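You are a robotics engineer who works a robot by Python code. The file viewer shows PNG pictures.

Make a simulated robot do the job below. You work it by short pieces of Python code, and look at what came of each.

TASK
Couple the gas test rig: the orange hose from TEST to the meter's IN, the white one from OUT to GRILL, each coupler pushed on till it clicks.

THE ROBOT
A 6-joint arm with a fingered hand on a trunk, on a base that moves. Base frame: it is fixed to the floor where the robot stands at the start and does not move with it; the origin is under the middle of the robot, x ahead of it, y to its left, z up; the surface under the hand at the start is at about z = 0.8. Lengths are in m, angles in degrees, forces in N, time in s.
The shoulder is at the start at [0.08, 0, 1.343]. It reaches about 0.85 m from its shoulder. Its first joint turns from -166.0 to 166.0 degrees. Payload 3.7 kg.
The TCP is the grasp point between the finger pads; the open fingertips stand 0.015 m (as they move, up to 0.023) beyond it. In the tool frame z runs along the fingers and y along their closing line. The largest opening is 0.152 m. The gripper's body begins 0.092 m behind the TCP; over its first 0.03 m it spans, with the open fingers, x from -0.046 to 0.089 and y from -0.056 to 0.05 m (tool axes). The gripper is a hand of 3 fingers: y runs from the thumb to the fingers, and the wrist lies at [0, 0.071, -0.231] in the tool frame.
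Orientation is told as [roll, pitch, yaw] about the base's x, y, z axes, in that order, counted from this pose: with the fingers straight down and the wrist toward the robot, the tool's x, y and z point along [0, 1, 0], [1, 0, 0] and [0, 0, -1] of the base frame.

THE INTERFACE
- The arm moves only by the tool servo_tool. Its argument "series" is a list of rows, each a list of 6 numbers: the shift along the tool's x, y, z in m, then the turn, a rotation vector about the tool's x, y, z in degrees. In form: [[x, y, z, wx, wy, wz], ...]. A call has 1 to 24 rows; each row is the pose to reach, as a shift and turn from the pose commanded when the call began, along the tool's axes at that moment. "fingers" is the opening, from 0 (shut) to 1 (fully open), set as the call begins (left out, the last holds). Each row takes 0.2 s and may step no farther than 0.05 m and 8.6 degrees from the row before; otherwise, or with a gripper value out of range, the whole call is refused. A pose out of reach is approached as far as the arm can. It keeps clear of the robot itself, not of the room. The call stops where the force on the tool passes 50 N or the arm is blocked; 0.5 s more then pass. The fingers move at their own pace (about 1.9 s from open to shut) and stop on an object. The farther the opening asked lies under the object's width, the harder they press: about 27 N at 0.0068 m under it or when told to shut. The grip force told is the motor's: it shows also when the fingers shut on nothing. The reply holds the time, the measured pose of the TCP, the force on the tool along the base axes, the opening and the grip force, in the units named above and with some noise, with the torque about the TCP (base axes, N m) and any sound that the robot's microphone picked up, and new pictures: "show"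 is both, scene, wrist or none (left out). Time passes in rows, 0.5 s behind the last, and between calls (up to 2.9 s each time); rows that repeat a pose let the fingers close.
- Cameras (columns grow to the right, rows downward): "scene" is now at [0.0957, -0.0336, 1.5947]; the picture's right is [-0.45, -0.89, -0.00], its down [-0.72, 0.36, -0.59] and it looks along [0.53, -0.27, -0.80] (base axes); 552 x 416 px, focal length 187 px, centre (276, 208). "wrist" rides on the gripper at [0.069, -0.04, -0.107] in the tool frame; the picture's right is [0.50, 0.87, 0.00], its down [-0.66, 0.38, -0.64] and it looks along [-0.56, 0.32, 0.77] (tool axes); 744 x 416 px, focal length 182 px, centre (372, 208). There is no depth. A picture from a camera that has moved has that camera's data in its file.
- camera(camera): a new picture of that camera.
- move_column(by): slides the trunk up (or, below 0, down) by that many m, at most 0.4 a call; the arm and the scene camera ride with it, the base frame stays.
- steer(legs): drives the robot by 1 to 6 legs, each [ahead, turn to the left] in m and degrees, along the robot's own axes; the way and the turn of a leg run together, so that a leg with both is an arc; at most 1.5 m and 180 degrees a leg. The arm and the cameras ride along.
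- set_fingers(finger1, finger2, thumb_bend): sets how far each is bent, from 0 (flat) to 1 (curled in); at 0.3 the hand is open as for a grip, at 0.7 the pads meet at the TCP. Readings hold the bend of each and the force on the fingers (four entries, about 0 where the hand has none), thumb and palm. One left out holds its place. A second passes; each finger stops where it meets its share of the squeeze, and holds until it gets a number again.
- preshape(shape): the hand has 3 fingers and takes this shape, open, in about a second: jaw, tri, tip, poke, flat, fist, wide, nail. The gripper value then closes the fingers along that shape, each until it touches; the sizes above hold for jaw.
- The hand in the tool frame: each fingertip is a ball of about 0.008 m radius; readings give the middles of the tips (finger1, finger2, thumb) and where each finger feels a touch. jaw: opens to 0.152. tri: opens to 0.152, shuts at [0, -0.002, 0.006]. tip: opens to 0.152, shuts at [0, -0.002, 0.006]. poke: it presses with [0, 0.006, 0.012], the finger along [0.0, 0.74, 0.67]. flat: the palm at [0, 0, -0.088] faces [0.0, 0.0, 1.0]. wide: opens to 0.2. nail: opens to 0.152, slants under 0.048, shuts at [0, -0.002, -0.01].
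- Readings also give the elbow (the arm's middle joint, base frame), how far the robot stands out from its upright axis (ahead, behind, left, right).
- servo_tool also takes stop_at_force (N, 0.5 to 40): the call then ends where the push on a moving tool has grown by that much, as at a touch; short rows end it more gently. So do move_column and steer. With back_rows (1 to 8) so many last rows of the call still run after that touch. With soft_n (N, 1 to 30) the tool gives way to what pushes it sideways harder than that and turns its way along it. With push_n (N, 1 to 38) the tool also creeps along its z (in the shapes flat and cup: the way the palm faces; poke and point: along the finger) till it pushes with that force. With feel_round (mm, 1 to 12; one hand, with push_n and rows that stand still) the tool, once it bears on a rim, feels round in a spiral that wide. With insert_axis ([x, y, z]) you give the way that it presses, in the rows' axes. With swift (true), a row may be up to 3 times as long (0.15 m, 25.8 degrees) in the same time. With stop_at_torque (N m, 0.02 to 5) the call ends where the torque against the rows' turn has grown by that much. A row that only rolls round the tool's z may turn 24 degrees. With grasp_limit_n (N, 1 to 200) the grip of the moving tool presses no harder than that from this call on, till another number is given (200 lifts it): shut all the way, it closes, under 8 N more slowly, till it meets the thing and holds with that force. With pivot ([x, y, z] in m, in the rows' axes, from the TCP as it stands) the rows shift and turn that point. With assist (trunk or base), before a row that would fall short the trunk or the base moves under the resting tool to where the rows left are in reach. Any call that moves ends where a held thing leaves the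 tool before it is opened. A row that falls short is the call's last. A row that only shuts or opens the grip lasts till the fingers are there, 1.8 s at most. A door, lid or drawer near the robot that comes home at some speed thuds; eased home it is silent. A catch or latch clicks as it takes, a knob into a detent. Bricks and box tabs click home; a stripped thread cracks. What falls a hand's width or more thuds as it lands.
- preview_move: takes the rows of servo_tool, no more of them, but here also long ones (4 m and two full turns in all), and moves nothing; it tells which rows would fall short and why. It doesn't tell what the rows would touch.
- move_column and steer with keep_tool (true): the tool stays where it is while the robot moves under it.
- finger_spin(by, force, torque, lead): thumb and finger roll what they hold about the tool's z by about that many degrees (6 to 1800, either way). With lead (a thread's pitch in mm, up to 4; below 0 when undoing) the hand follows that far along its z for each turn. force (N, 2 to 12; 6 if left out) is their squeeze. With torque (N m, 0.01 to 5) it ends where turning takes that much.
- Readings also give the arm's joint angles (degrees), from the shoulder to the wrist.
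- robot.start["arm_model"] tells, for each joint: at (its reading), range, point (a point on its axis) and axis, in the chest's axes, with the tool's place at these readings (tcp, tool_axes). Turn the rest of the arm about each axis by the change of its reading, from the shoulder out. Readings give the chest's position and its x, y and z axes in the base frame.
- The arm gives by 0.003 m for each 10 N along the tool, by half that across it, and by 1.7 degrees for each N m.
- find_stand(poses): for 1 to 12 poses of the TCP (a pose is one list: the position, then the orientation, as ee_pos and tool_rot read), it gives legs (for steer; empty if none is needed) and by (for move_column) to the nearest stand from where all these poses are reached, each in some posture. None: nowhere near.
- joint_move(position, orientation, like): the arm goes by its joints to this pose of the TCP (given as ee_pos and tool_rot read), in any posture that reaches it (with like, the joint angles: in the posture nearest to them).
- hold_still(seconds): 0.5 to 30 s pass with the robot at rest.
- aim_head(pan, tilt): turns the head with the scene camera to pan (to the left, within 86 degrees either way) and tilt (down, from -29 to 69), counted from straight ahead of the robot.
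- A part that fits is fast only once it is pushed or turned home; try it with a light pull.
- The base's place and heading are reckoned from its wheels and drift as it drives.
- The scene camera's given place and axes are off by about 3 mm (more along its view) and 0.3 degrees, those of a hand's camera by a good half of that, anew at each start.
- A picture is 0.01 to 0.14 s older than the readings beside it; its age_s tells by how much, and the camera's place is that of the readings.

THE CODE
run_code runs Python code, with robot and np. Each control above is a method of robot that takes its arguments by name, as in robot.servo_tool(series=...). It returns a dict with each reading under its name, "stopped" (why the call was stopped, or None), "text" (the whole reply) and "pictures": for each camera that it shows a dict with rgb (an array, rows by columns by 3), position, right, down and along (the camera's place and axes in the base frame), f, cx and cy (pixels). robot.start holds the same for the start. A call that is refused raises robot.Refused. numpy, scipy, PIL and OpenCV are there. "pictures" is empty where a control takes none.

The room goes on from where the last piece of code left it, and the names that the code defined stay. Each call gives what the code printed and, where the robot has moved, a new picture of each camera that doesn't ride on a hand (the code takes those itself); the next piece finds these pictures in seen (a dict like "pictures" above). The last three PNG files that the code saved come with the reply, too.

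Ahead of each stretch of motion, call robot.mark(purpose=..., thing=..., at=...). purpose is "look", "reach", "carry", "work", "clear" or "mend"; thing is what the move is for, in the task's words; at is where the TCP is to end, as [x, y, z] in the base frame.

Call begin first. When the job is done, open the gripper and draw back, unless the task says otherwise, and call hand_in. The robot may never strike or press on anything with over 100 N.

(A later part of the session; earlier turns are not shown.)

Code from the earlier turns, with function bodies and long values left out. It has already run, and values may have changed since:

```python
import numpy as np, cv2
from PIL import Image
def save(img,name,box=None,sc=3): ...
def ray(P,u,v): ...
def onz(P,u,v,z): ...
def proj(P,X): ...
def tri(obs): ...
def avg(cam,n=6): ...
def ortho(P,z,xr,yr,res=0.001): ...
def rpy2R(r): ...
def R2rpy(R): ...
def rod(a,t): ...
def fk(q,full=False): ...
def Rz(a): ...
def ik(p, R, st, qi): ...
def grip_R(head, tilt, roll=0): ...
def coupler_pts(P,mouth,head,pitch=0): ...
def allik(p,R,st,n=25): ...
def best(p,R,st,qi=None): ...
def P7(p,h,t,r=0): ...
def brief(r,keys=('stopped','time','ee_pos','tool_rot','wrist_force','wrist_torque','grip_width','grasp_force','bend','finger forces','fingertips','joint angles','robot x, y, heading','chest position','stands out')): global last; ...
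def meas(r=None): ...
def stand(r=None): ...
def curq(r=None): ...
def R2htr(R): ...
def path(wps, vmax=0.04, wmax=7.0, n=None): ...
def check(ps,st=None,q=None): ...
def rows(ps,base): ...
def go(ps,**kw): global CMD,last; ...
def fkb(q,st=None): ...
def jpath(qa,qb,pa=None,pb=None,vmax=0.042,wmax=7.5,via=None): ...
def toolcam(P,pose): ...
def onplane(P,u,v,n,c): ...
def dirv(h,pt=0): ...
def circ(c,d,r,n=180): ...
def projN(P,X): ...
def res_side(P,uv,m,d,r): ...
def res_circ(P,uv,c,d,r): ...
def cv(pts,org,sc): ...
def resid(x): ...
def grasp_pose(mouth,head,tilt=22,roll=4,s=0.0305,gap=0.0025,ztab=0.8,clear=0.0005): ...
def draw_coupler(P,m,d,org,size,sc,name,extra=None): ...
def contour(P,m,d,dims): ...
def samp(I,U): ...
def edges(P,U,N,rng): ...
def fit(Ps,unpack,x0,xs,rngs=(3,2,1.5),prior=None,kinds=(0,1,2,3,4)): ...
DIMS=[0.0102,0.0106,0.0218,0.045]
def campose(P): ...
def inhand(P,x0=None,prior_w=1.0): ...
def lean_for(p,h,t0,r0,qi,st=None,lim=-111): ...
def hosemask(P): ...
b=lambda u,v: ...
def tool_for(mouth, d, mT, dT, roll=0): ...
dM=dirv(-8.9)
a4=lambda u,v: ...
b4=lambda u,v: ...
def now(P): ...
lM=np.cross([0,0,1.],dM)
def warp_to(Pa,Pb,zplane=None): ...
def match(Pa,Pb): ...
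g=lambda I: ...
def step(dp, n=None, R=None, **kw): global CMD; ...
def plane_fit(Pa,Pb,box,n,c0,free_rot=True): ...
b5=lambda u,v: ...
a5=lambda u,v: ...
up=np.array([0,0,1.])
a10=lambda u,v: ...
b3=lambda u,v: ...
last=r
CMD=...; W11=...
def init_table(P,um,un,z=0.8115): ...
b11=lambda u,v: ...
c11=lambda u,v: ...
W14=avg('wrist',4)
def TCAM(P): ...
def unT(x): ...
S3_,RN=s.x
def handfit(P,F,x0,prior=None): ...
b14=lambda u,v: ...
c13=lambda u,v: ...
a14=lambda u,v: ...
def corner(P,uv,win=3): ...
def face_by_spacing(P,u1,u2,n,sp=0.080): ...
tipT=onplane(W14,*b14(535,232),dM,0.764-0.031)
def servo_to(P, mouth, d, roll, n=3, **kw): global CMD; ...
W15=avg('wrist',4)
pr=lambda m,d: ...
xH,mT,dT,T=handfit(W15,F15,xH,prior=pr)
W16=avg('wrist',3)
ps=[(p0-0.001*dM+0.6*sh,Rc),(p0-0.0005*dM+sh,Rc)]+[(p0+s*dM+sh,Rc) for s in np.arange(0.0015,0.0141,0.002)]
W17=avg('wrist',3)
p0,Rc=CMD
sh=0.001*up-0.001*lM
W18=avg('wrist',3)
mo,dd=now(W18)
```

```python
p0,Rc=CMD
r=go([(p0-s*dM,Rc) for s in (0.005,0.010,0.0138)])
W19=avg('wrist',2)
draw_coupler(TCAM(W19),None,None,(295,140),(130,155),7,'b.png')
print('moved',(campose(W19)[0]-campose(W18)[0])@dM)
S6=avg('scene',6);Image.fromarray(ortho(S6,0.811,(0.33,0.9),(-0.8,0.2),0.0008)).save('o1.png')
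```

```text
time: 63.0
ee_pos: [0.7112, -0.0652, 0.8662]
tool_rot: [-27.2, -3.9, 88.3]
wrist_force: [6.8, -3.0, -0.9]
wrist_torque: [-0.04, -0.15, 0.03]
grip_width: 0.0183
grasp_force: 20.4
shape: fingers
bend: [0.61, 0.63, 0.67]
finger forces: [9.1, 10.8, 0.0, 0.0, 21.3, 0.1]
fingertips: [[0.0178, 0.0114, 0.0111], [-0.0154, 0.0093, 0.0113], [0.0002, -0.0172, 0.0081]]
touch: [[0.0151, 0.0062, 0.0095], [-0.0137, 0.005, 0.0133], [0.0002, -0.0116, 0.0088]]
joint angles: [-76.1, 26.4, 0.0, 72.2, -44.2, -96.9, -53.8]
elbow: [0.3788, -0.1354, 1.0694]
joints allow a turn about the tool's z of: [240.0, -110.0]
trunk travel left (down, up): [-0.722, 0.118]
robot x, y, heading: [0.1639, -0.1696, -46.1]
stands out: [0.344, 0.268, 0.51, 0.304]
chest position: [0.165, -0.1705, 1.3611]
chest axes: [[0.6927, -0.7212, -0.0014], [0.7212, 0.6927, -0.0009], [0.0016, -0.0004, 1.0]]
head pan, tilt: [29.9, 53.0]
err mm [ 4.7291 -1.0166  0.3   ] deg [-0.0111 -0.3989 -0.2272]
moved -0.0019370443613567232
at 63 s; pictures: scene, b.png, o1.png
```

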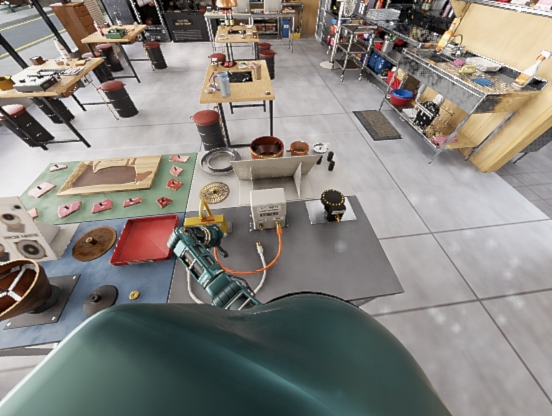

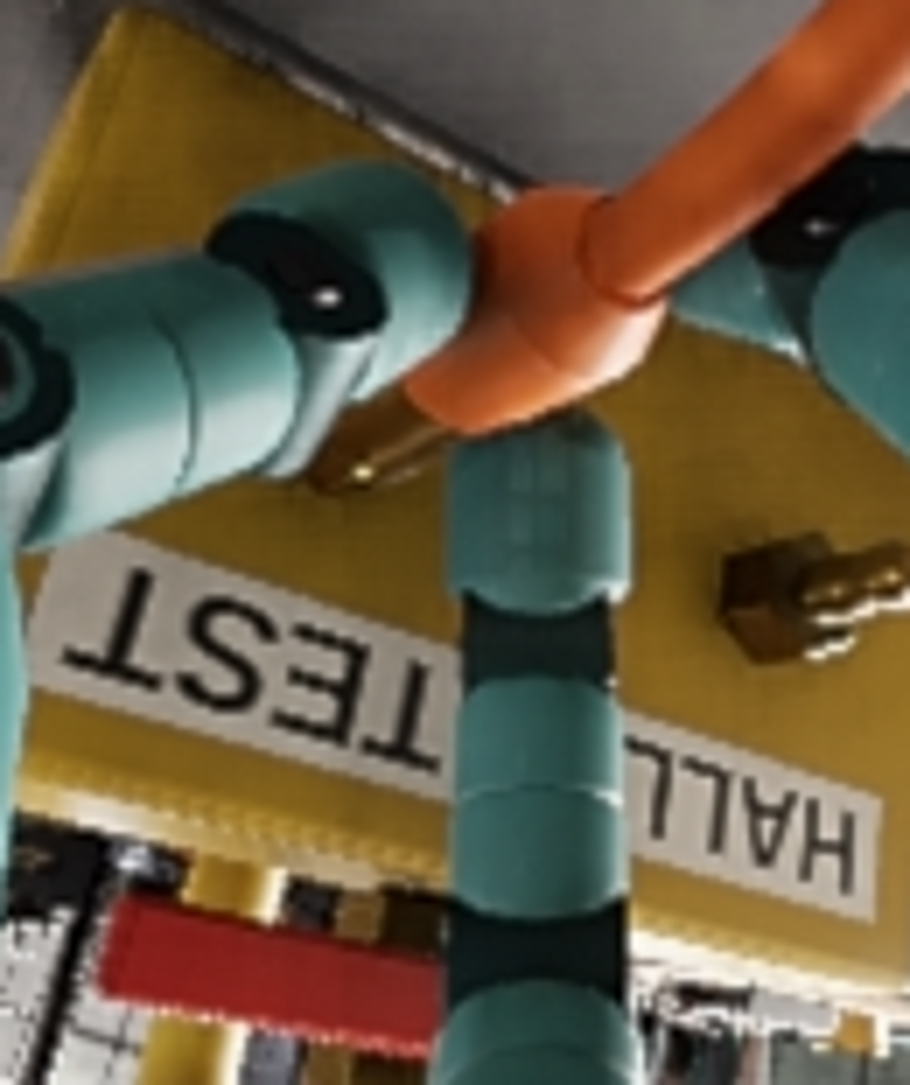

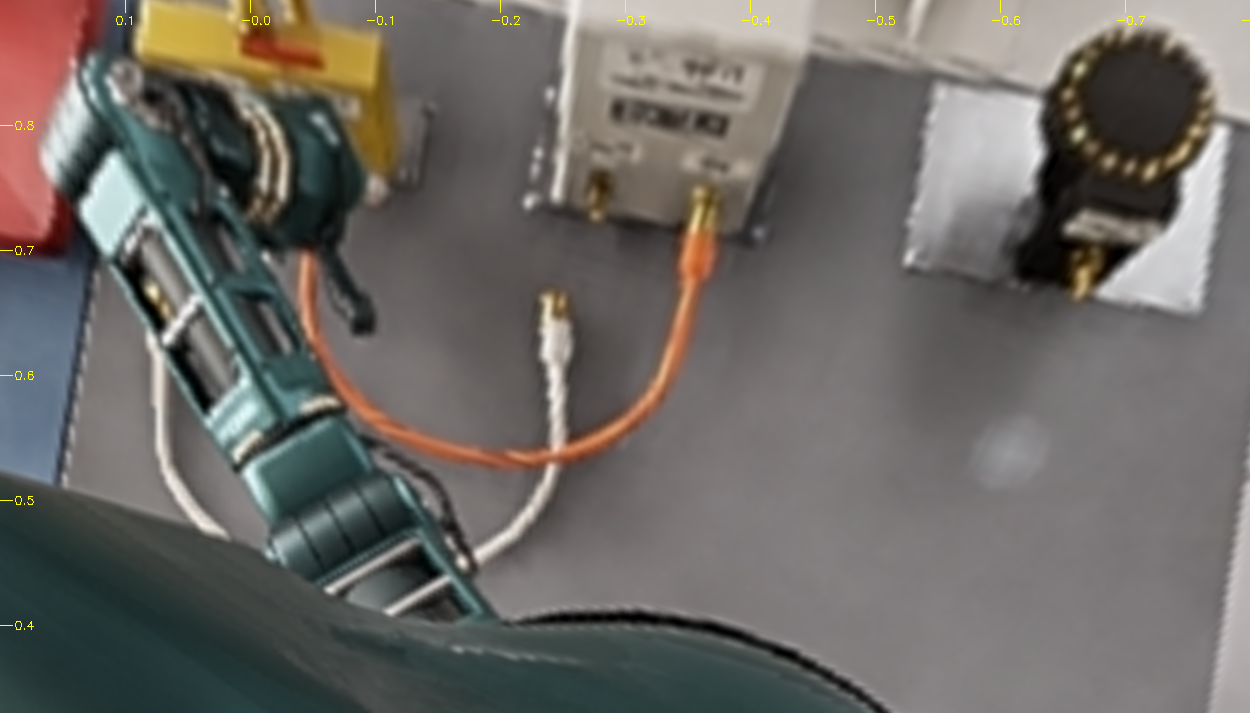

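```python
robot.mark(purpose='clear',thing='orange hose coupler on TEST',at=[0.67,-0.04,0.92])
r=robot.set_fingers(finger1=0.595,finger2=0.605,thumb_bend=0.535);brief(r)
x0=init_table(W11,(1205/2,367/2),(1450/2,255/2));print(x0)
st=stand()
for zc in (1.30,1.32,1.34,1.36):
    out=[]
    for p,a in [((0.636,0.089,0.82),(0,24,0)),((0.63,0.089,0.865),(0,24,2)),((0.61,0.03,0.90),(0,22,5)),((0.60,-0.08,0.905),(-3,22,3)),((0.60,-0.2,0.90),(-6,22,0)),((0.64,-0.26,0.865),(-9,22,0)),((0.61,-0.635,0.865),(-9,22,0))]:
        q,e=ik(p,grip_R(*a),(st[0],st[1],st[2],zc),curq()); out.append((int(q[2]),int(q[4]),round(e*1000)))
    print(zc,out)
```

```text
time: 64.3
ee_pos: [0.7064, -0.0631, 0.8675]
tool_rot: [-26.6, -3.8, 88.4]
wrist_force: [-0.1, 0.0, 0.4]
mean force: [1.73, -0.82, -0.33]
wrist_torque: [0.03, 0.0, 0.01]
grip_width: 0.0461
grasp_force: 0.0
shape: fingers
bend: [0.59, 0.6, 0.52]
finger forces: [0.1, 0.0, 0.0, 0.1, 0.1, 0.1]
fingertips: [[0.025, 0.0146, 0.0065], [-0.0227, 0.0133, 0.0078], [0.0001, -0.0409, 0.0057]]
joint angles: [-76.2, 26.3, 0.0, 72.4, -43.9, -97.4, -54.1]
elbow: [0.3763, -0.1367, 1.0738]
trunk travel left (down, up): [-0.722, 0.118]
robot x, y, heading: [0.1637, -0.1693, -46.0]
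stands out: [0.35, 0.268, 0.516, 0.304]
chest position: [0.163, -0.1692, 1.362]
chest axes: [[0.6934, -0.7205, 0.0002], [0.7205, 0.6934, 0.0], [-0.0001, 0.0002, 1.0]]
head pan, tilt: [29.9, 53.0]
[np.float64(0.6612151256585258), np.float64(0.060347294956452496), np.float64(-1.8900222261520614)]
1.3 [(53, -108, 0), (67, -115, 7), (93, -115, 55), (111, -115, 58), (119, -115, 16), (108, -107, 0), (81, -71, 0)]
1.32 [(47, -104, 0), (63, -113, 0), (90, -115, 40), (108, -115, 44), (116, -115, 2), (105, -104, 0), (78, -67, 0)]
1.34 [(40, -100, 0), (59, -110, 0), (87, -115, 25), (105, -115, 29), (114, -112, 0), (102, -101, 0), (74, -63, 0)]
1.36 [(28, -94, 0), (54, -106, 0), (84, -115, 10), (102, -115, 14), (111, -109, 0), (98, -98, 0), (70, -59, 0)]
at 64 s; pictures: scene
```

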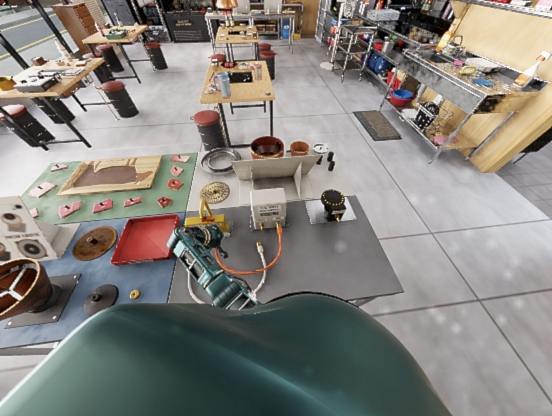

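```python
p0,Rc=CMD;a0=R2htr(Rc)
hov=np.array([0.628,0.083,0.862])
wps=[(p0,a0),(p0+0.012*up-0.006*dM+0.001*lM,a0),(p0+0.034*up-0.026*dM+0.006*lM,(-1,27,6)),((0.655,0.02,0.895),(0,27,7)),(hov,(0,24,1))]
ps=path(wps,vmax=0.03)
c=check(ps);print(len(ps),c[:,4].min(),c[:,6].max())
robot.mark(purpose='reach',thing='white hose, left coupler',at=[0.635,0.085,0.82])
r=go(ps)
if not r['stopped']:
    r=robot.set_fingers(finger1=0.69,finger2=0.69);last=r;print(r['bend'],r['fingertips'],r['ee_pos'])
    W20=avg('wrist',4);save(W20['rgb'],'w.png',None,2)
```

```text
9 -108.0 0.0
time: 66.5
ee_pos: [0.6283, 0.0851, 0.8639]
tool_rot: [-23.9, -1.0, 90.2]
wrist_force: [0.8, 0.5, 0.1]
wrist_torque: [0.01, -0.01, -0.01]
grip_width: 0.0454
grasp_force: 0.1
shape: fingers
bend: [0.59, 0.6, 0.54]
finger forces: [0.1, 0.0, 0.0, 0.0, 0.0, 0.1]
fingertips: [[0.0249, 0.0146, 0.006], [-0.023, 0.0133, 0.0061], [0.0001, -0.0406, 0.0069]]
joint angles: [-96.3, 36.7, 0.0, 53.7, -42.3, -106.8, -37.7]
elbow: [0.3656, -0.049, 1.1077]
joints allow a turn about the tool's z of: [220.0, -120.0]
trunk travel left (down, up): [-0.722, 0.118]
robot x, y, heading: [0.1637, -0.1694, -46.0]
stands out: [0.268, 0.268, 0.566, 0.304]
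chest position: [0.1633, -0.1693, 1.362]
chest axes: [[0.6934, -0.7206, 0.0001], [0.7206, 0.6934, -0.0002], [0.0001, 0.0002, 1.0]]
head pan, tilt: [29.9, 53.0]
err mm [0.3 2.1 1.9] deg [-0.0002  0.1     0.2017]
[0.68, 0.69, 0.54] [[0.0109, 0.0058, 0.0067], [-0.0087, 0.0054, 0.0068], [0.0001, -0.0406, 0.0069]] [0.6285, 0.0847, 0.8637]
at 67 s; pictures: scene, w.png
```

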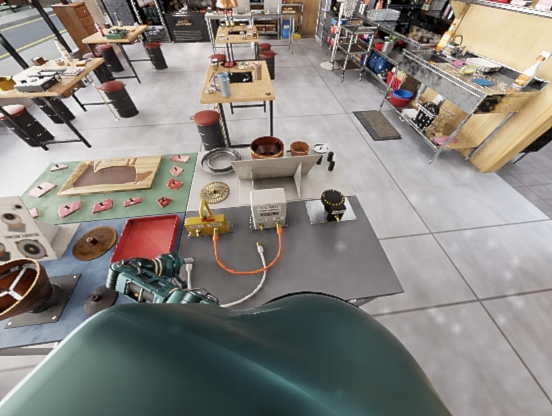

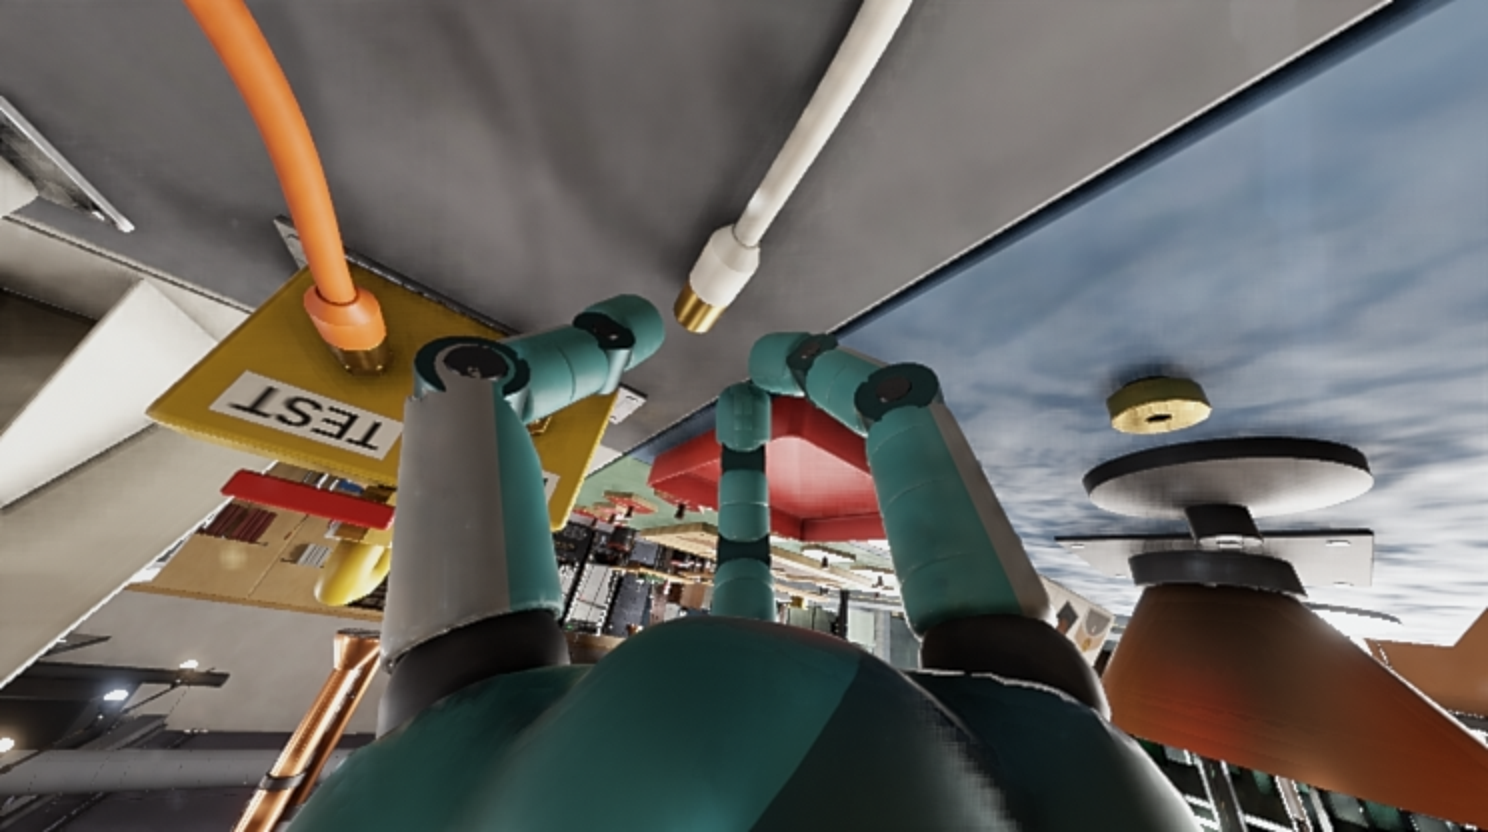

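```python
x0=init_table(W20,(347,156),(373.5,117.5),0.8105);print(x0)
xL=fit([W20],lambda x:(np.array([x[0],x[1],0.8105]),dirv(x[2]),DIMS),x0,[.001,.001,1],rngs=(3,2,1.5))
xL4=fit([W20],lambda x:(np.array([x[0],x[1],x[3]]),dirv(x[2]),DIMS),list(xL)+[0.8105],[.001,.001,1,.001],rngs=(1.5,1.5))
draw_coupler(W20,np.array([xL[0],xL[1],0.8105]),dirv(xL[2]),(315,95),(90,90),10,'a.png')
print(robot.preview_move(series=[[0,0,0,0,0,0]])['text'],[CMD[0]+CMD[1]@t for t in np.array(last['fingertips'])])
```

```text
[np.float64(0.6627089201047214), np.float64(0.06187507420253261), np.float64(-2.2961742296331)]
fit [ 0.6644  0.0622 -1.8018] n 66 med 0.19
fit [ 0.6651  0.0623 -1.8833  0.8098] n 67 med 0.19
every row is in reach
fingertips at the last pose, as now bent (base frame): [[0.622, 0.09, 0.852], [0.639, 0.089, 0.86], [0.631, 0.044, 0.855]] [array([0.6208, 0.089 , 0.8515]), array([0.6387, 0.0884, 0.8594]), array([0.6307, 0.0425, 0.8549])]
at 67 s; pictures: scene, a.png
```

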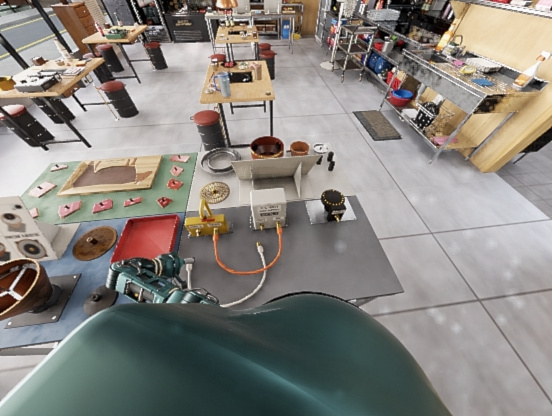

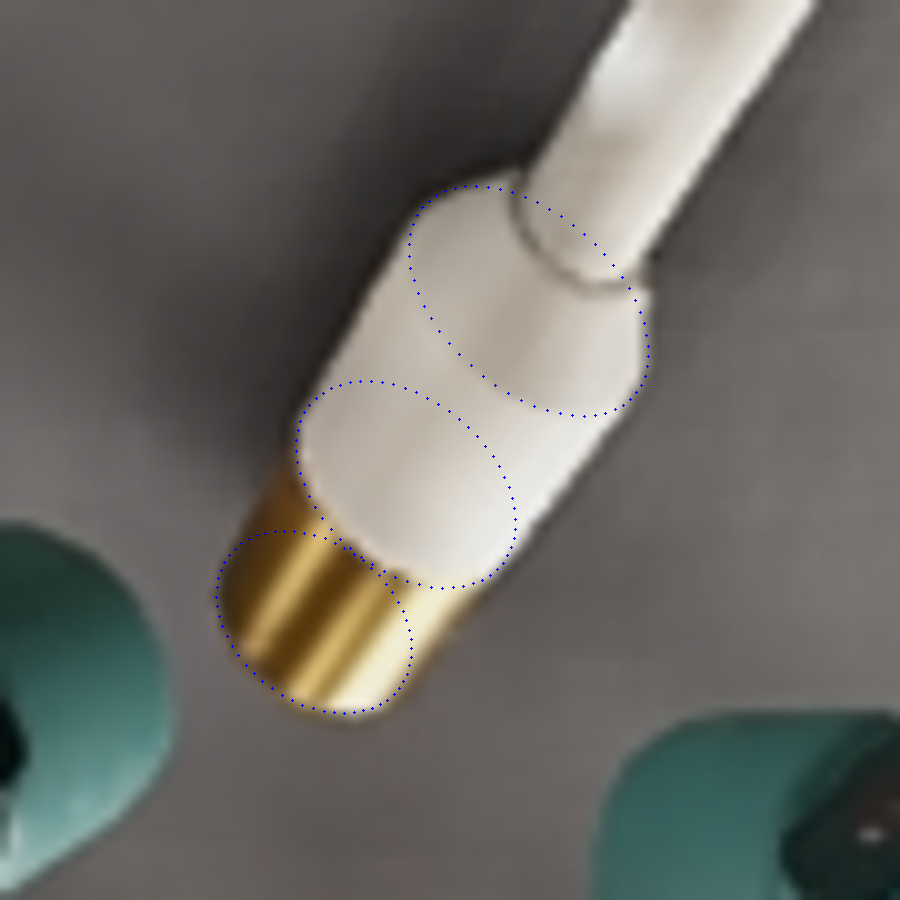

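```python
def descend(m,h,tilt=23,s=0.030,zt=0.8200):
    global CMD
    pg,Rg=grasp_pose(m,h,tilt=tilt,roll=0,s=s,gap=0.002);pg[2]=zt
    off=(meas()[0]-CMD[0])*[0.6,0.6,0];tg=pg-off;a0=R2htr(CMD[1])
    ps=path([(CMD[0],a0),(tg+[0,0,0.024],(h,tilt,0)),(tg+[0,0,0.006],(h,tilt,0))],vmax=0.018)
    r=go(ps)
    if r['stopped']: return pg
    e=pg-meas()[0];print('to go',e)
    r=go([(CMD[0]+e*[kx,kx,kz],Rg) for kx,kz in ((0.6,0.4),(1,0.75),(1,1))],stop_at_force=2.5)
    print('grasp err',meas()[0]-pg);return pg
mL=np.array([0.6647,0.0622,0.8103]);hL=-1.8
pg=descend(mL,hL)
W21=avg('wrist',3);draw_coupler(W21,mL,dirv(hL),(295,130),(130,110),8,'a.png')
```

```text
time: 69.0
ee_pos: [0.6348, 0.0777, 0.8259]
tool_rot: [-22.9, -0.2, 88.6]
wrist_force: [-0.3, 0.4, 0.0]
wrist_torque: [0.01, 0.01, -0.01]
grip_width: 0.0316
grasp_force: 0.0
shape: fingers
bend: [0.69, 0.69, 0.54]
finger forces: [0.0, 0.1, 0.0, 0.0, 0.0, 0.1]
fingertips: [[0.0092, 0.0051, 0.0074], [-0.0087, 0.0054, 0.0068], [0.0001, -0.0406, 0.0069]]
joint angles: [-95.2, 41.2, 0.0, 36.7, -40.1, -98.6, -29.7]
elbow: [0.3835, -0.0372, 1.1286]
joints allow a turn about the tool's z of: [220.0, -130.0]
trunk travel left (down, up): [-0.722, 0.118]
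robot x, y, heading: [0.1637, -0.1694, -46.0]
stands out: [0.268, 0.268, 0.555, 0.304]
chest position: [0.1632, -0.1694, 1.362]
chest axes: [[0.6934, -0.7206, 0.0], [0.7206, 0.6934, -0.0001], [0.0001, 0.0001, 1.0]]
head pan, tilt: [29.9, 53.0]
err mm [ 1.5381  0.534  -0.1   ] deg [0.2027 0.0944 0.4002]
to go [-0.0012  0.0005 -0.0059]
time: 69.9
ee_pos: [0.6332, 0.0805, 0.8205]
tool_rot: [-22.9, -0.2, 88.6]
wrist_force: [0.4, 0.9, 0.1]
wrist_torque: [0.0, 0.01, -0.03]
grip_width: 0.0316
grasp_force: 0.1
shape: fingers
bend: [0.69, 0.69, 0.54]
finger forces: [0.0, 0.0, 0.0, 0.1, 0.0, 0.1]
fingertips: [[0.0092, 0.0051, 0.0074], [-0.0087, 0.0054, 0.0068], [0.0001, -0.0406, 0.0069]]
joint angles: [-95.4, 42.5, 0.0, 32.6, -39.8, -96.7, -27.7]
elbow: [0.386, -0.0335, 1.1342]
joints allow a turn about the tool's z of: [220.0, -130.0]
trunk travel left (down, up): [-0.722, 0.118]
robot x, y, heading: [0.1637, -0.1694, -46.0]
stands out: [0.268, 0.268, 0.556, 0.304]
chest position: [0.1634, -0.1692, 1.362]
chest axes: [[0.6934, -0.7206, 0.0001], [0.7206, 0.6934, -0.0003], [0.0002, 0.0002, 1.0]]
head pan, tilt: [29.9, 53.0]
err mm [1.1762 2.8481 0.4   ] deg [0.2027 0.0944 0.4002]
grasp err [-0.0004  0.0023  0.0005]
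at 70 s; pictures: scene, a.png
```

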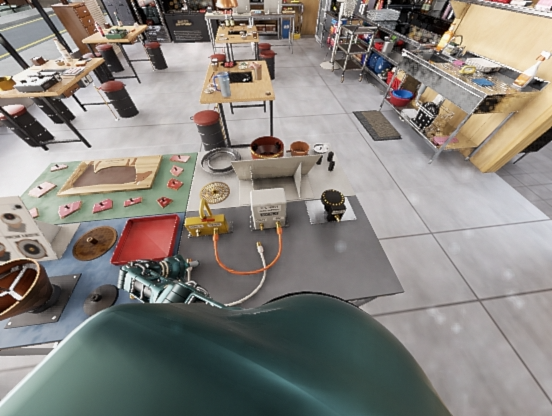

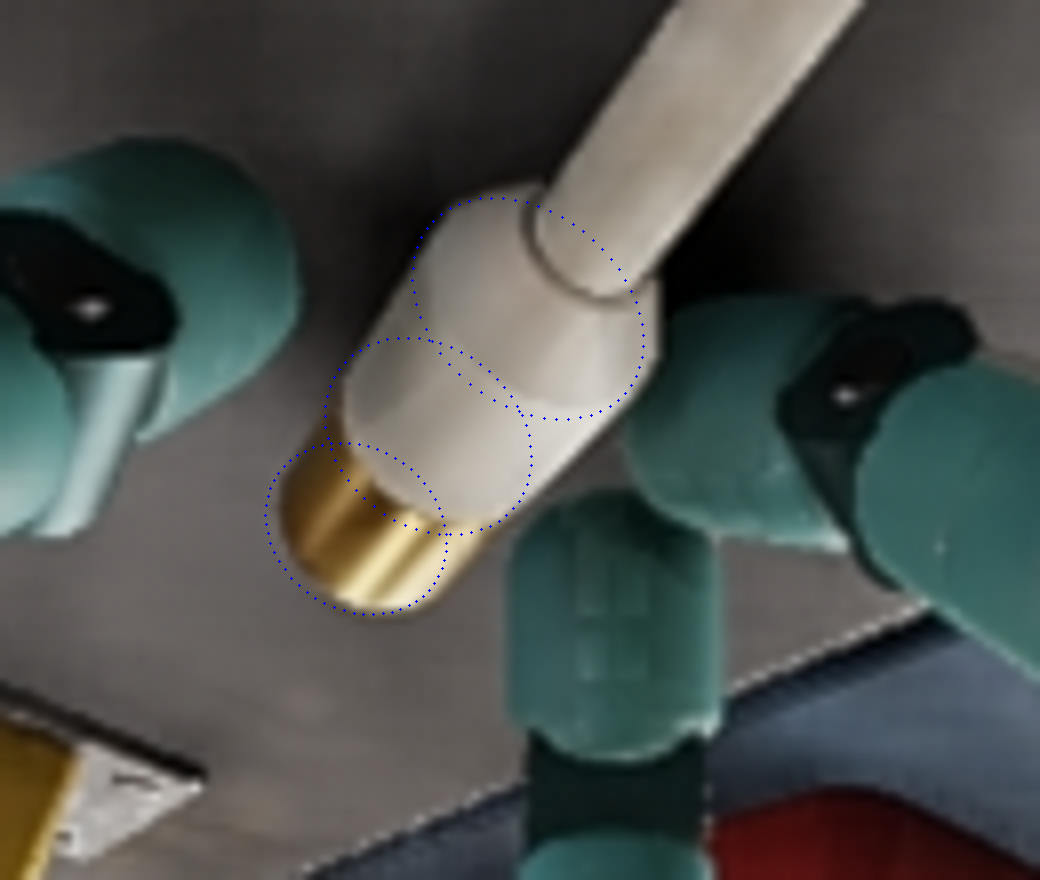

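```python
r=robot.set_fingers(thumb_bend=0.71);brief(r)
W22=avg('wrist',3)
xH,mT,dT,T=inhand(W22,[-0.027,-0.0105,0.0215,23,0]);print('grip point',mT+dT*(-mT[0]/dT[0]), 's',mT[0]/dT[0])
draw_coupler(T,mT,dT,(310,140),(100,90),9,'a.png',extra=[circ(mT-S3_*dT,dT,RN,40)])
```

```text
time: 71.1
ee_pos: [0.6323, 0.0788, 0.8213]
tool_rot: [-23.0, 0.0, 88.5]
wrist_force: [0.3, -0.7, 2.0]
mean force: [-0.25, -0.47, 1.05]
wrist_torque: [-0.09, 0.03, -0.02]
grip_width: 0.0184
grasp_force: 17.1
shape: fingers
bend: [0.69, 0.68, 0.67]
finger forces: [7.9, 7.5, 0.0, 0.0, 18.7, 0.1]
fingertips: [[0.0098, 0.0056, 0.0068], [-0.0098, 0.0068, 0.0056], [-0.0004, -0.0257, 0.0115]]
touch: [[0.0085, 0.0006, 0.0066], [-0.0107, 0.0016, 0.0146], [0.0007, -0.0215, 0.0129]]
joint angles: [-95.4, 42.6, 0.0, 32.6, -39.9, -96.8, -27.8]
elbow: [0.386, -0.0335, 1.1342]
trunk travel left (down, up): [-0.722, 0.118]
robot x, y, heading: [0.1637, -0.1694, -46.0]
stands out: [0.268, 0.268, 0.557, 0.304]
chest position: [0.1629, -0.1696, 1.362]
chest axes: [[0.6933, -0.7206, 0.0001], [0.7206, 0.6933, 0.0002], [-0.0002, -0.0001, 1.0]]
head pan, tilt: [29.9, 53.0]
fit [-0.0242 -0.0102  0.0211 23.1195  3.5578] n 35 med 0.25
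grip point [ 0.     -0.0117  0.0108] s 0.026396459198727486
at 71 s; pictures: scene, a.png
```

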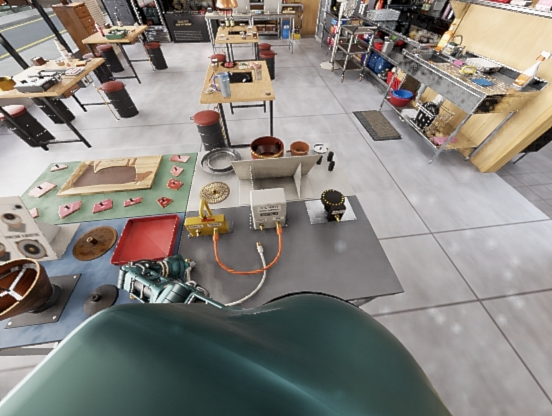

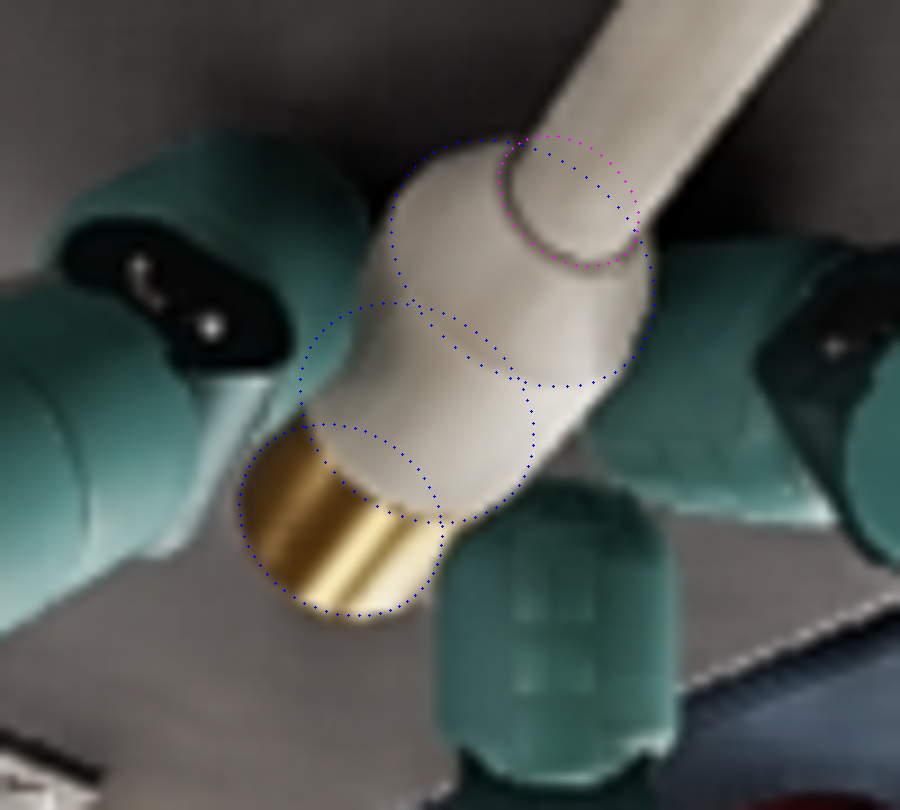

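```python
p0,Rc=CMD;a0=R2htr(Rc)
wps=[(p0,a0),((0.633,0.072,0.857),(-1.5,23,2)),((0.634,0.02,0.892),(0,24,8)),((0.625,-0.08,0.897),(0,24,7)),((0.612,-0.20,0.893),(0,23,0))]
ps=path(wps,vmax=0.03)
c=check(ps);print(len(ps),c[:,4].min(),c[:,6].max())
robot.mark(purpose='carry',thing='white hose coupler to the meter OUT',at=[0.65,-0.262,0.866])
r=go(ps)
S7=avg('scene',5);W23=avg('wrist',3);Image.fromarray(ortho(S7,0.811,(0.33,0.9),(-0.8,0.2),0.0008)).save('o1.png');save(W23['rgb'],'w.png',None,2)
```

```text
13 -111.0 0.0
time: 74.2
ee_pos: [0.614, -0.2009, 0.8905]
tool_rot: [-22.8, -0.1, 90.0]
wrist_force: [0.2, 0.7, 0.0]
wrist_torque: [0.0, -0.02, -0.01]
grip_width: 0.0183
grasp_force: 14.5
shape: fingers
bend: [0.69, 0.68, 0.67]
finger forces: [8.7, 6.2, 0.1, 0.0, 15.0, 0.0]
fingertips: [[0.0098, 0.0056, 0.0068], [-0.0106, 0.006, 0.0047], [-0.0004, -0.0257, 0.0115]]
touch: [[0.0101, 0.0, 0.0062], [-0.0111, 0.0014, 0.0141], [0.0003, -0.0199, 0.0125]]
joint angles: [-63.7, 5.5, 0.0, 109.3, -45.9, -102.4, -79.4]
elbow: [0.2814, -0.2059, 1.0286]
joints allow a turn about the tool's z of: [20.0, -90.0]
trunk travel left (down, up): [-0.722, 0.118]
robot x, y, heading: [0.1637, -0.1694, -46.0]
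stands out: [0.376, 0.268, 0.349, 0.304]
chest position: [0.1634, -0.1694, 1.362]
chest axes: [[0.6934, -0.7206, -0.0001], [0.7206, 0.6934, -0.0002], [0.0002, 0.0001, 1.0]]
head pan, tilt: [29.9, 53.0]
err mm [ 2.  -0.9 -2.5] deg [0.1    0.2    0.0002]
at 74 s; pictures: scene, o1.png, w.png
```

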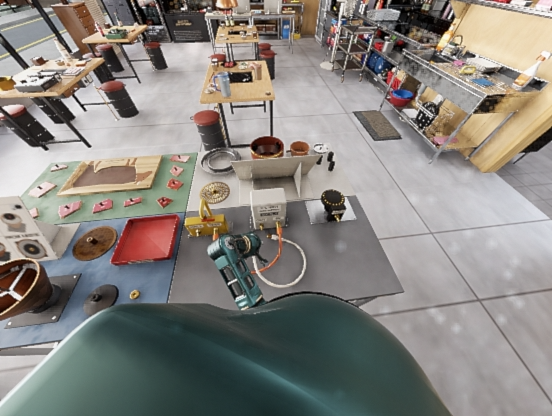

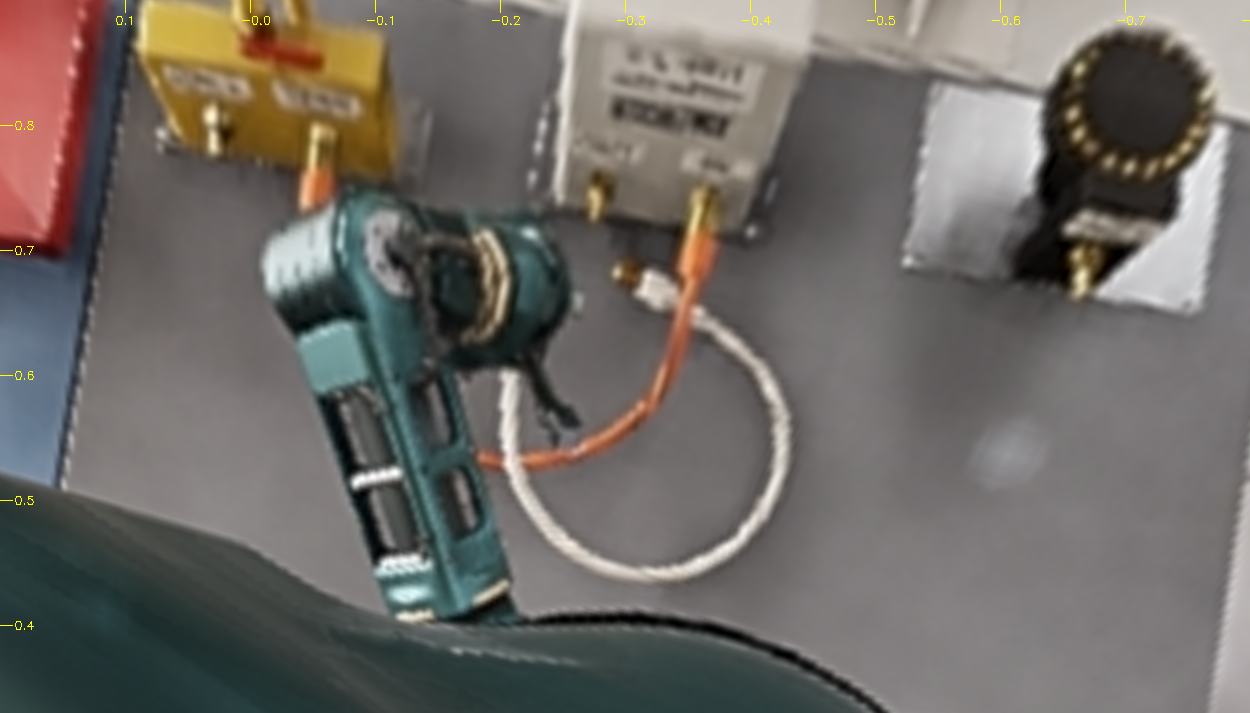

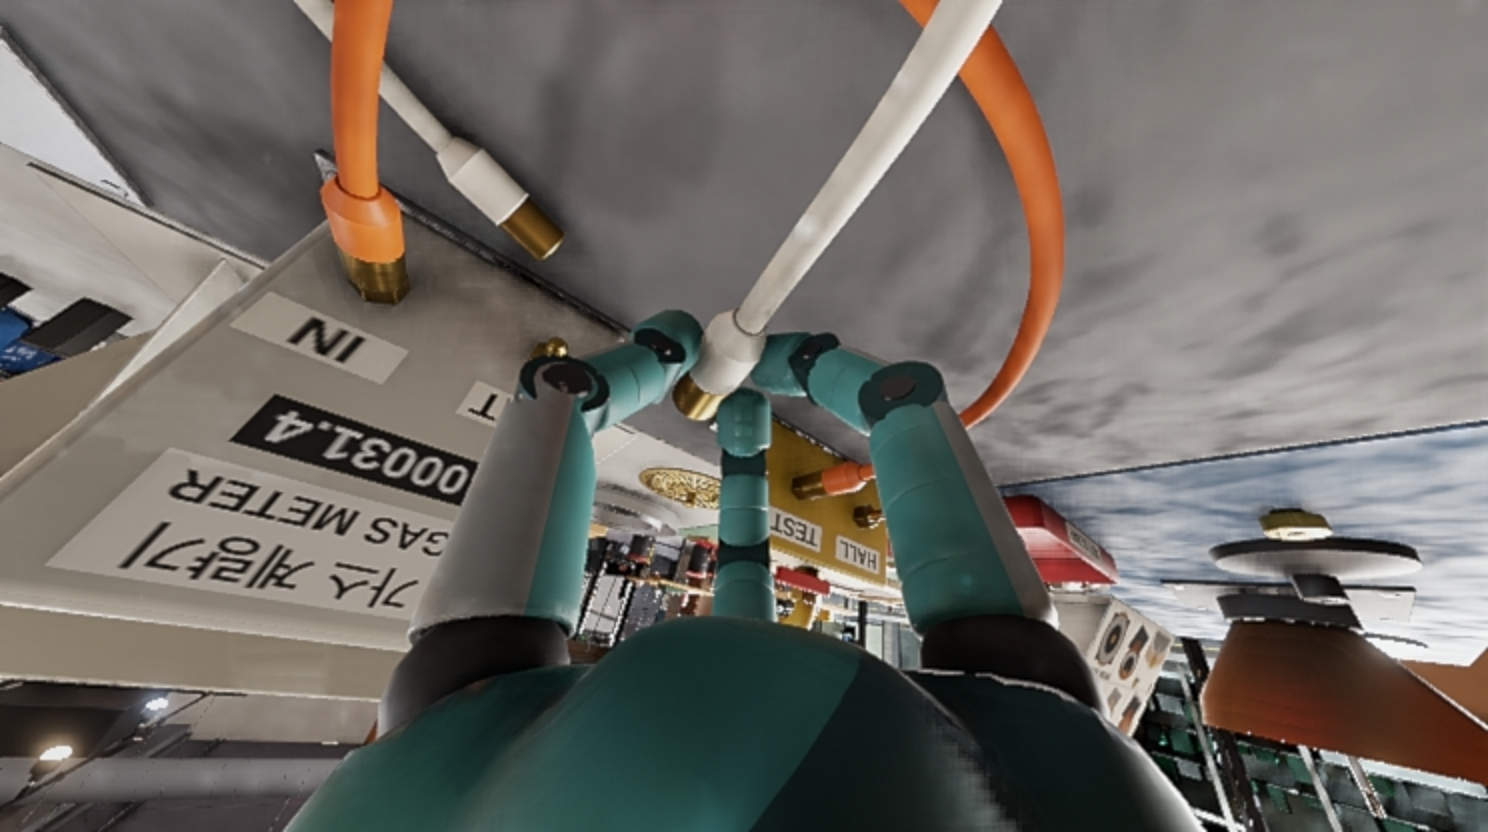

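```python
r=robot.set_fingers(thumb_bend=0.72);last=r;print(r['bend'],r['fingertips'],r['finger forces'])
p0,Rc=CMD;a0=R2htr(Rc)
wps=[(p0,a0),((0.602,-0.27,0.895),(2,23,0)),((0.595,-0.335,0.895),(4,23,0))]
ps=path(wps,vmax=0.03)
c=check(ps);print(len(ps),c[:,4].min(),c[:,6].max())
r=go(ps)
S8=avg('scene',5);W24=avg('wrist',3);Image.fromarray(ortho(S8,0.811,(0.33,0.9),(-0.8,0.2),0.0008)).save('o1.png');save(W24['rgb'],'w.png',None,2)
```

```text
[0.67, 0.67, 0.67] [[0.0109, 0.0063, 0.0078], [-0.0092, 0.0064, 0.0081], [0.0, -0.0251, 0.0115]] [13.1, 12.1, 0.1, 0.0, 23.7, 0.0]
8 -115.0 0.0
Traceback (most recent call last):
  File "code76", line 7, in <module>
    r=go(ps)
  File "code11", line 45, in go
    r=robot.servo_tool(series=rows(part,CMD),**kw); last=r
Refused: row 1 steps farther than a row can; nothing moved
at 75 s; pictures: scene
```

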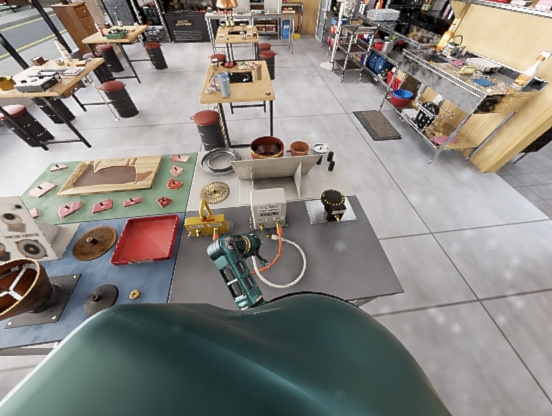

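```python
print(a0)
def R2htr(R):
    r=R2rpy(R);return np.array([(r[2]-90+180)%360-180,-r[0],-r[1]])
p0,Rc=CMD;a0=R2htr(Rc);print(a0)
wps=[(p0,a0),((0.602,-0.27,0.895),(2,23,0)),((0.595,-0.335,0.895),(4,23,0))]
ps=path(wps,vmax=0.03)
c=check(ps);print(len(ps),c[:,4].min(),c[:,6].max())
r=go(ps)
S8=avg('scene',5);W24=avg('wrist',3);Image.fromarray(ortho(S8,0.811,(0.33,0.9),(-0.8,0.2),0.0008)).save('o1.png');save(W24['rgb'],'w.png',None,2)
```

```text
[-0.  0.  0.]
[ 0. 23. -0.]
7 -102.0 0.0
time: 76.9
ee_pos: [0.5972, -0.337, 0.8944]
tool_rot: [-23.0, -0.1, 94.1]
wrist_force: [-0.4, 0.2, -0.6]
wrist_torque: [0.02, 0.02, -0.02]
grip_width: 0.0178
grasp_force: 24.0
shape: fingers
bend: [0.67, 0.67, 0.67]
finger forces: [12.5, 12.4, 0.0, 0.0, 23.6, 0.1]
fingertips: [[0.0109, 0.0063, 0.0078], [-0.0092, 0.0064, 0.0081], [0.0, -0.0251, 0.0115]]
touch: [[0.011, 0.0013, 0.0075], [-0.01, 0.0008, 0.0143], [-0.0002, -0.0199, 0.0124]]
joint angles: [-37.0, 0.4, 0.0, 116.5, -33.9, -86.0, -101.9]
elbow: [0.2561, -0.2347, 1.0198]
joints allow a turn about the tool's z of: [40.0, -60.0]
trunk travel left (down, up): [-0.722, 0.118]
robot x, y, heading: [0.1637, -0.1694, -46.0]
stands out: [0.465, 0.268, 0.304, 0.304]
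chest position: [0.1632, -0.1696, 1.362]
chest axes: [[0.6934, -0.7206, -0.0001], [0.7206, 0.6934, 0.0], [0.0001, -0.0001, 1.0]]
head pan, tilt: [29.9, 53.0]
err mm [ 2.2 -2.  -0.6] deg [0.0998 0.0071 0.1   ]
at 77 s; pictures: scene, o1.png, w.png
```

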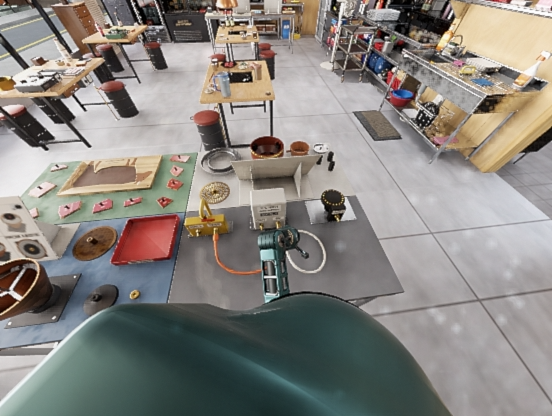

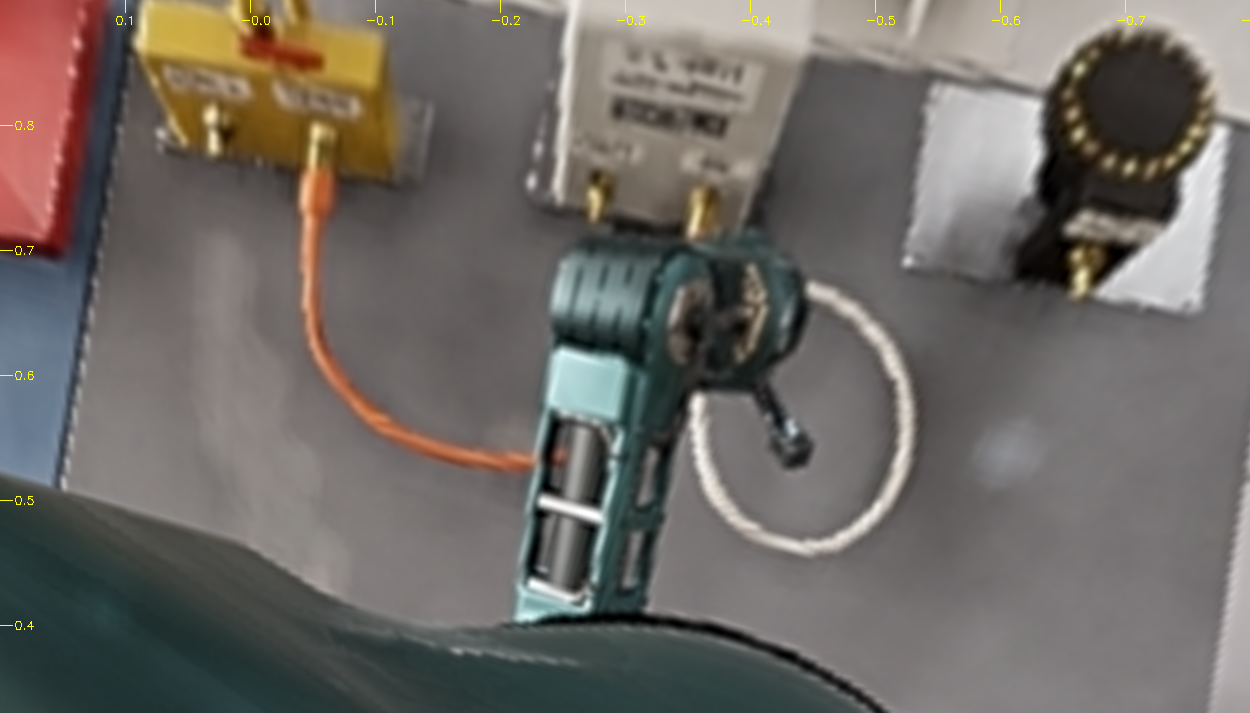

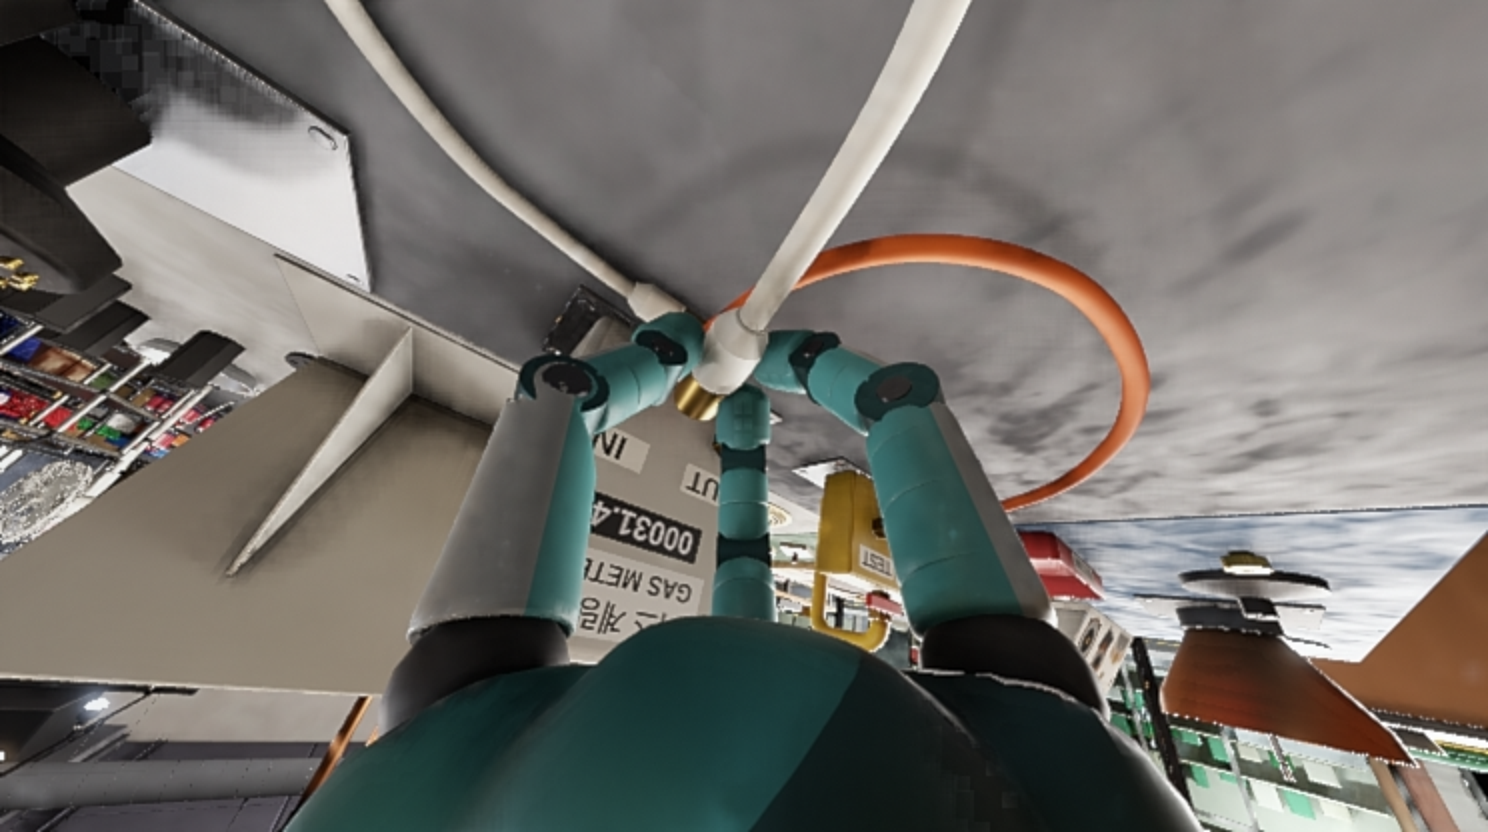

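```python
p0,Rc=CMD;a0=R2htr(Rc)
wps=[(p0,a0),((0.575,-0.41,0.925),(-10,23,-2)),((0.555,-0.49,0.94),(-24,23,-4))]
ps=path(wps,vmax=0.03)
c=check(ps);print(len(ps),c[:,4].min(),c[:,6].max(),c[-1])
r=go(ps)
S9=avg('scene',5);W25=avg('wrist',3);Image.fromarray(ortho(S9,0.811,(0.33,0.9),(-0.8,0.2),0.0008)).save('o1.png');save(W25['rgb'],'w.png',None,2)
```

```text
8 -95.0 0.0 [ -19.    9.  115.  -42.  -95. -101.    0.]
time: 79.0
ee_pos: [0.5566, -0.4874, 0.9411]
tool_rot: [-22.8, 4.0, 66.0]
wrist_force: [0.1, -0.2, -0.6]
wrist_torque: [0.05, -0.04, 0.01]
grip_width: 0.0178
grasp_force: 23.8
shape: fingers
bend: [0.67, 0.67, 0.67]
finger forces: [12.1, 12.6, 0.0, 0.0, 23.4, 0.0]
fingertips: [[0.0109, 0.0063, 0.0078], [-0.0092, 0.0064, 0.0081], [0.0, -0.0251, 0.0115]]
touch: [[0.0114, 0.0017, 0.0076], [-0.011, 0.001, 0.014], [0.0001, -0.0194, 0.012]]
joint angles: [-19.6, 9.5, 0.0, 114.9, -43.0, -95.8, -100.7]
elbow: [0.2999, -0.2661, 1.0294]
joints allow a turn about the tool's z of: [30.0, -70.0]
trunk travel left (down, up): [-0.722, 0.118]
robot x, y, heading: [0.1637, -0.1694, -46.0]
stands out: [0.53, 0.268, 0.304, 0.304]
chest position: [0.1632, -0.1696, 1.362]
chest axes: [[0.6934, -0.7206, -0.0001], [0.7206, 0.6934, 0.0], [0.0001, -0.0001, 1.0]]
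head pan, tilt: [29.9, 53.0]
err mm [1.6 2.6 1.1] deg [ 0.0811  0.1823 -0.014 ]
at 79 s; pictures: scene, o1.png, w.png
```

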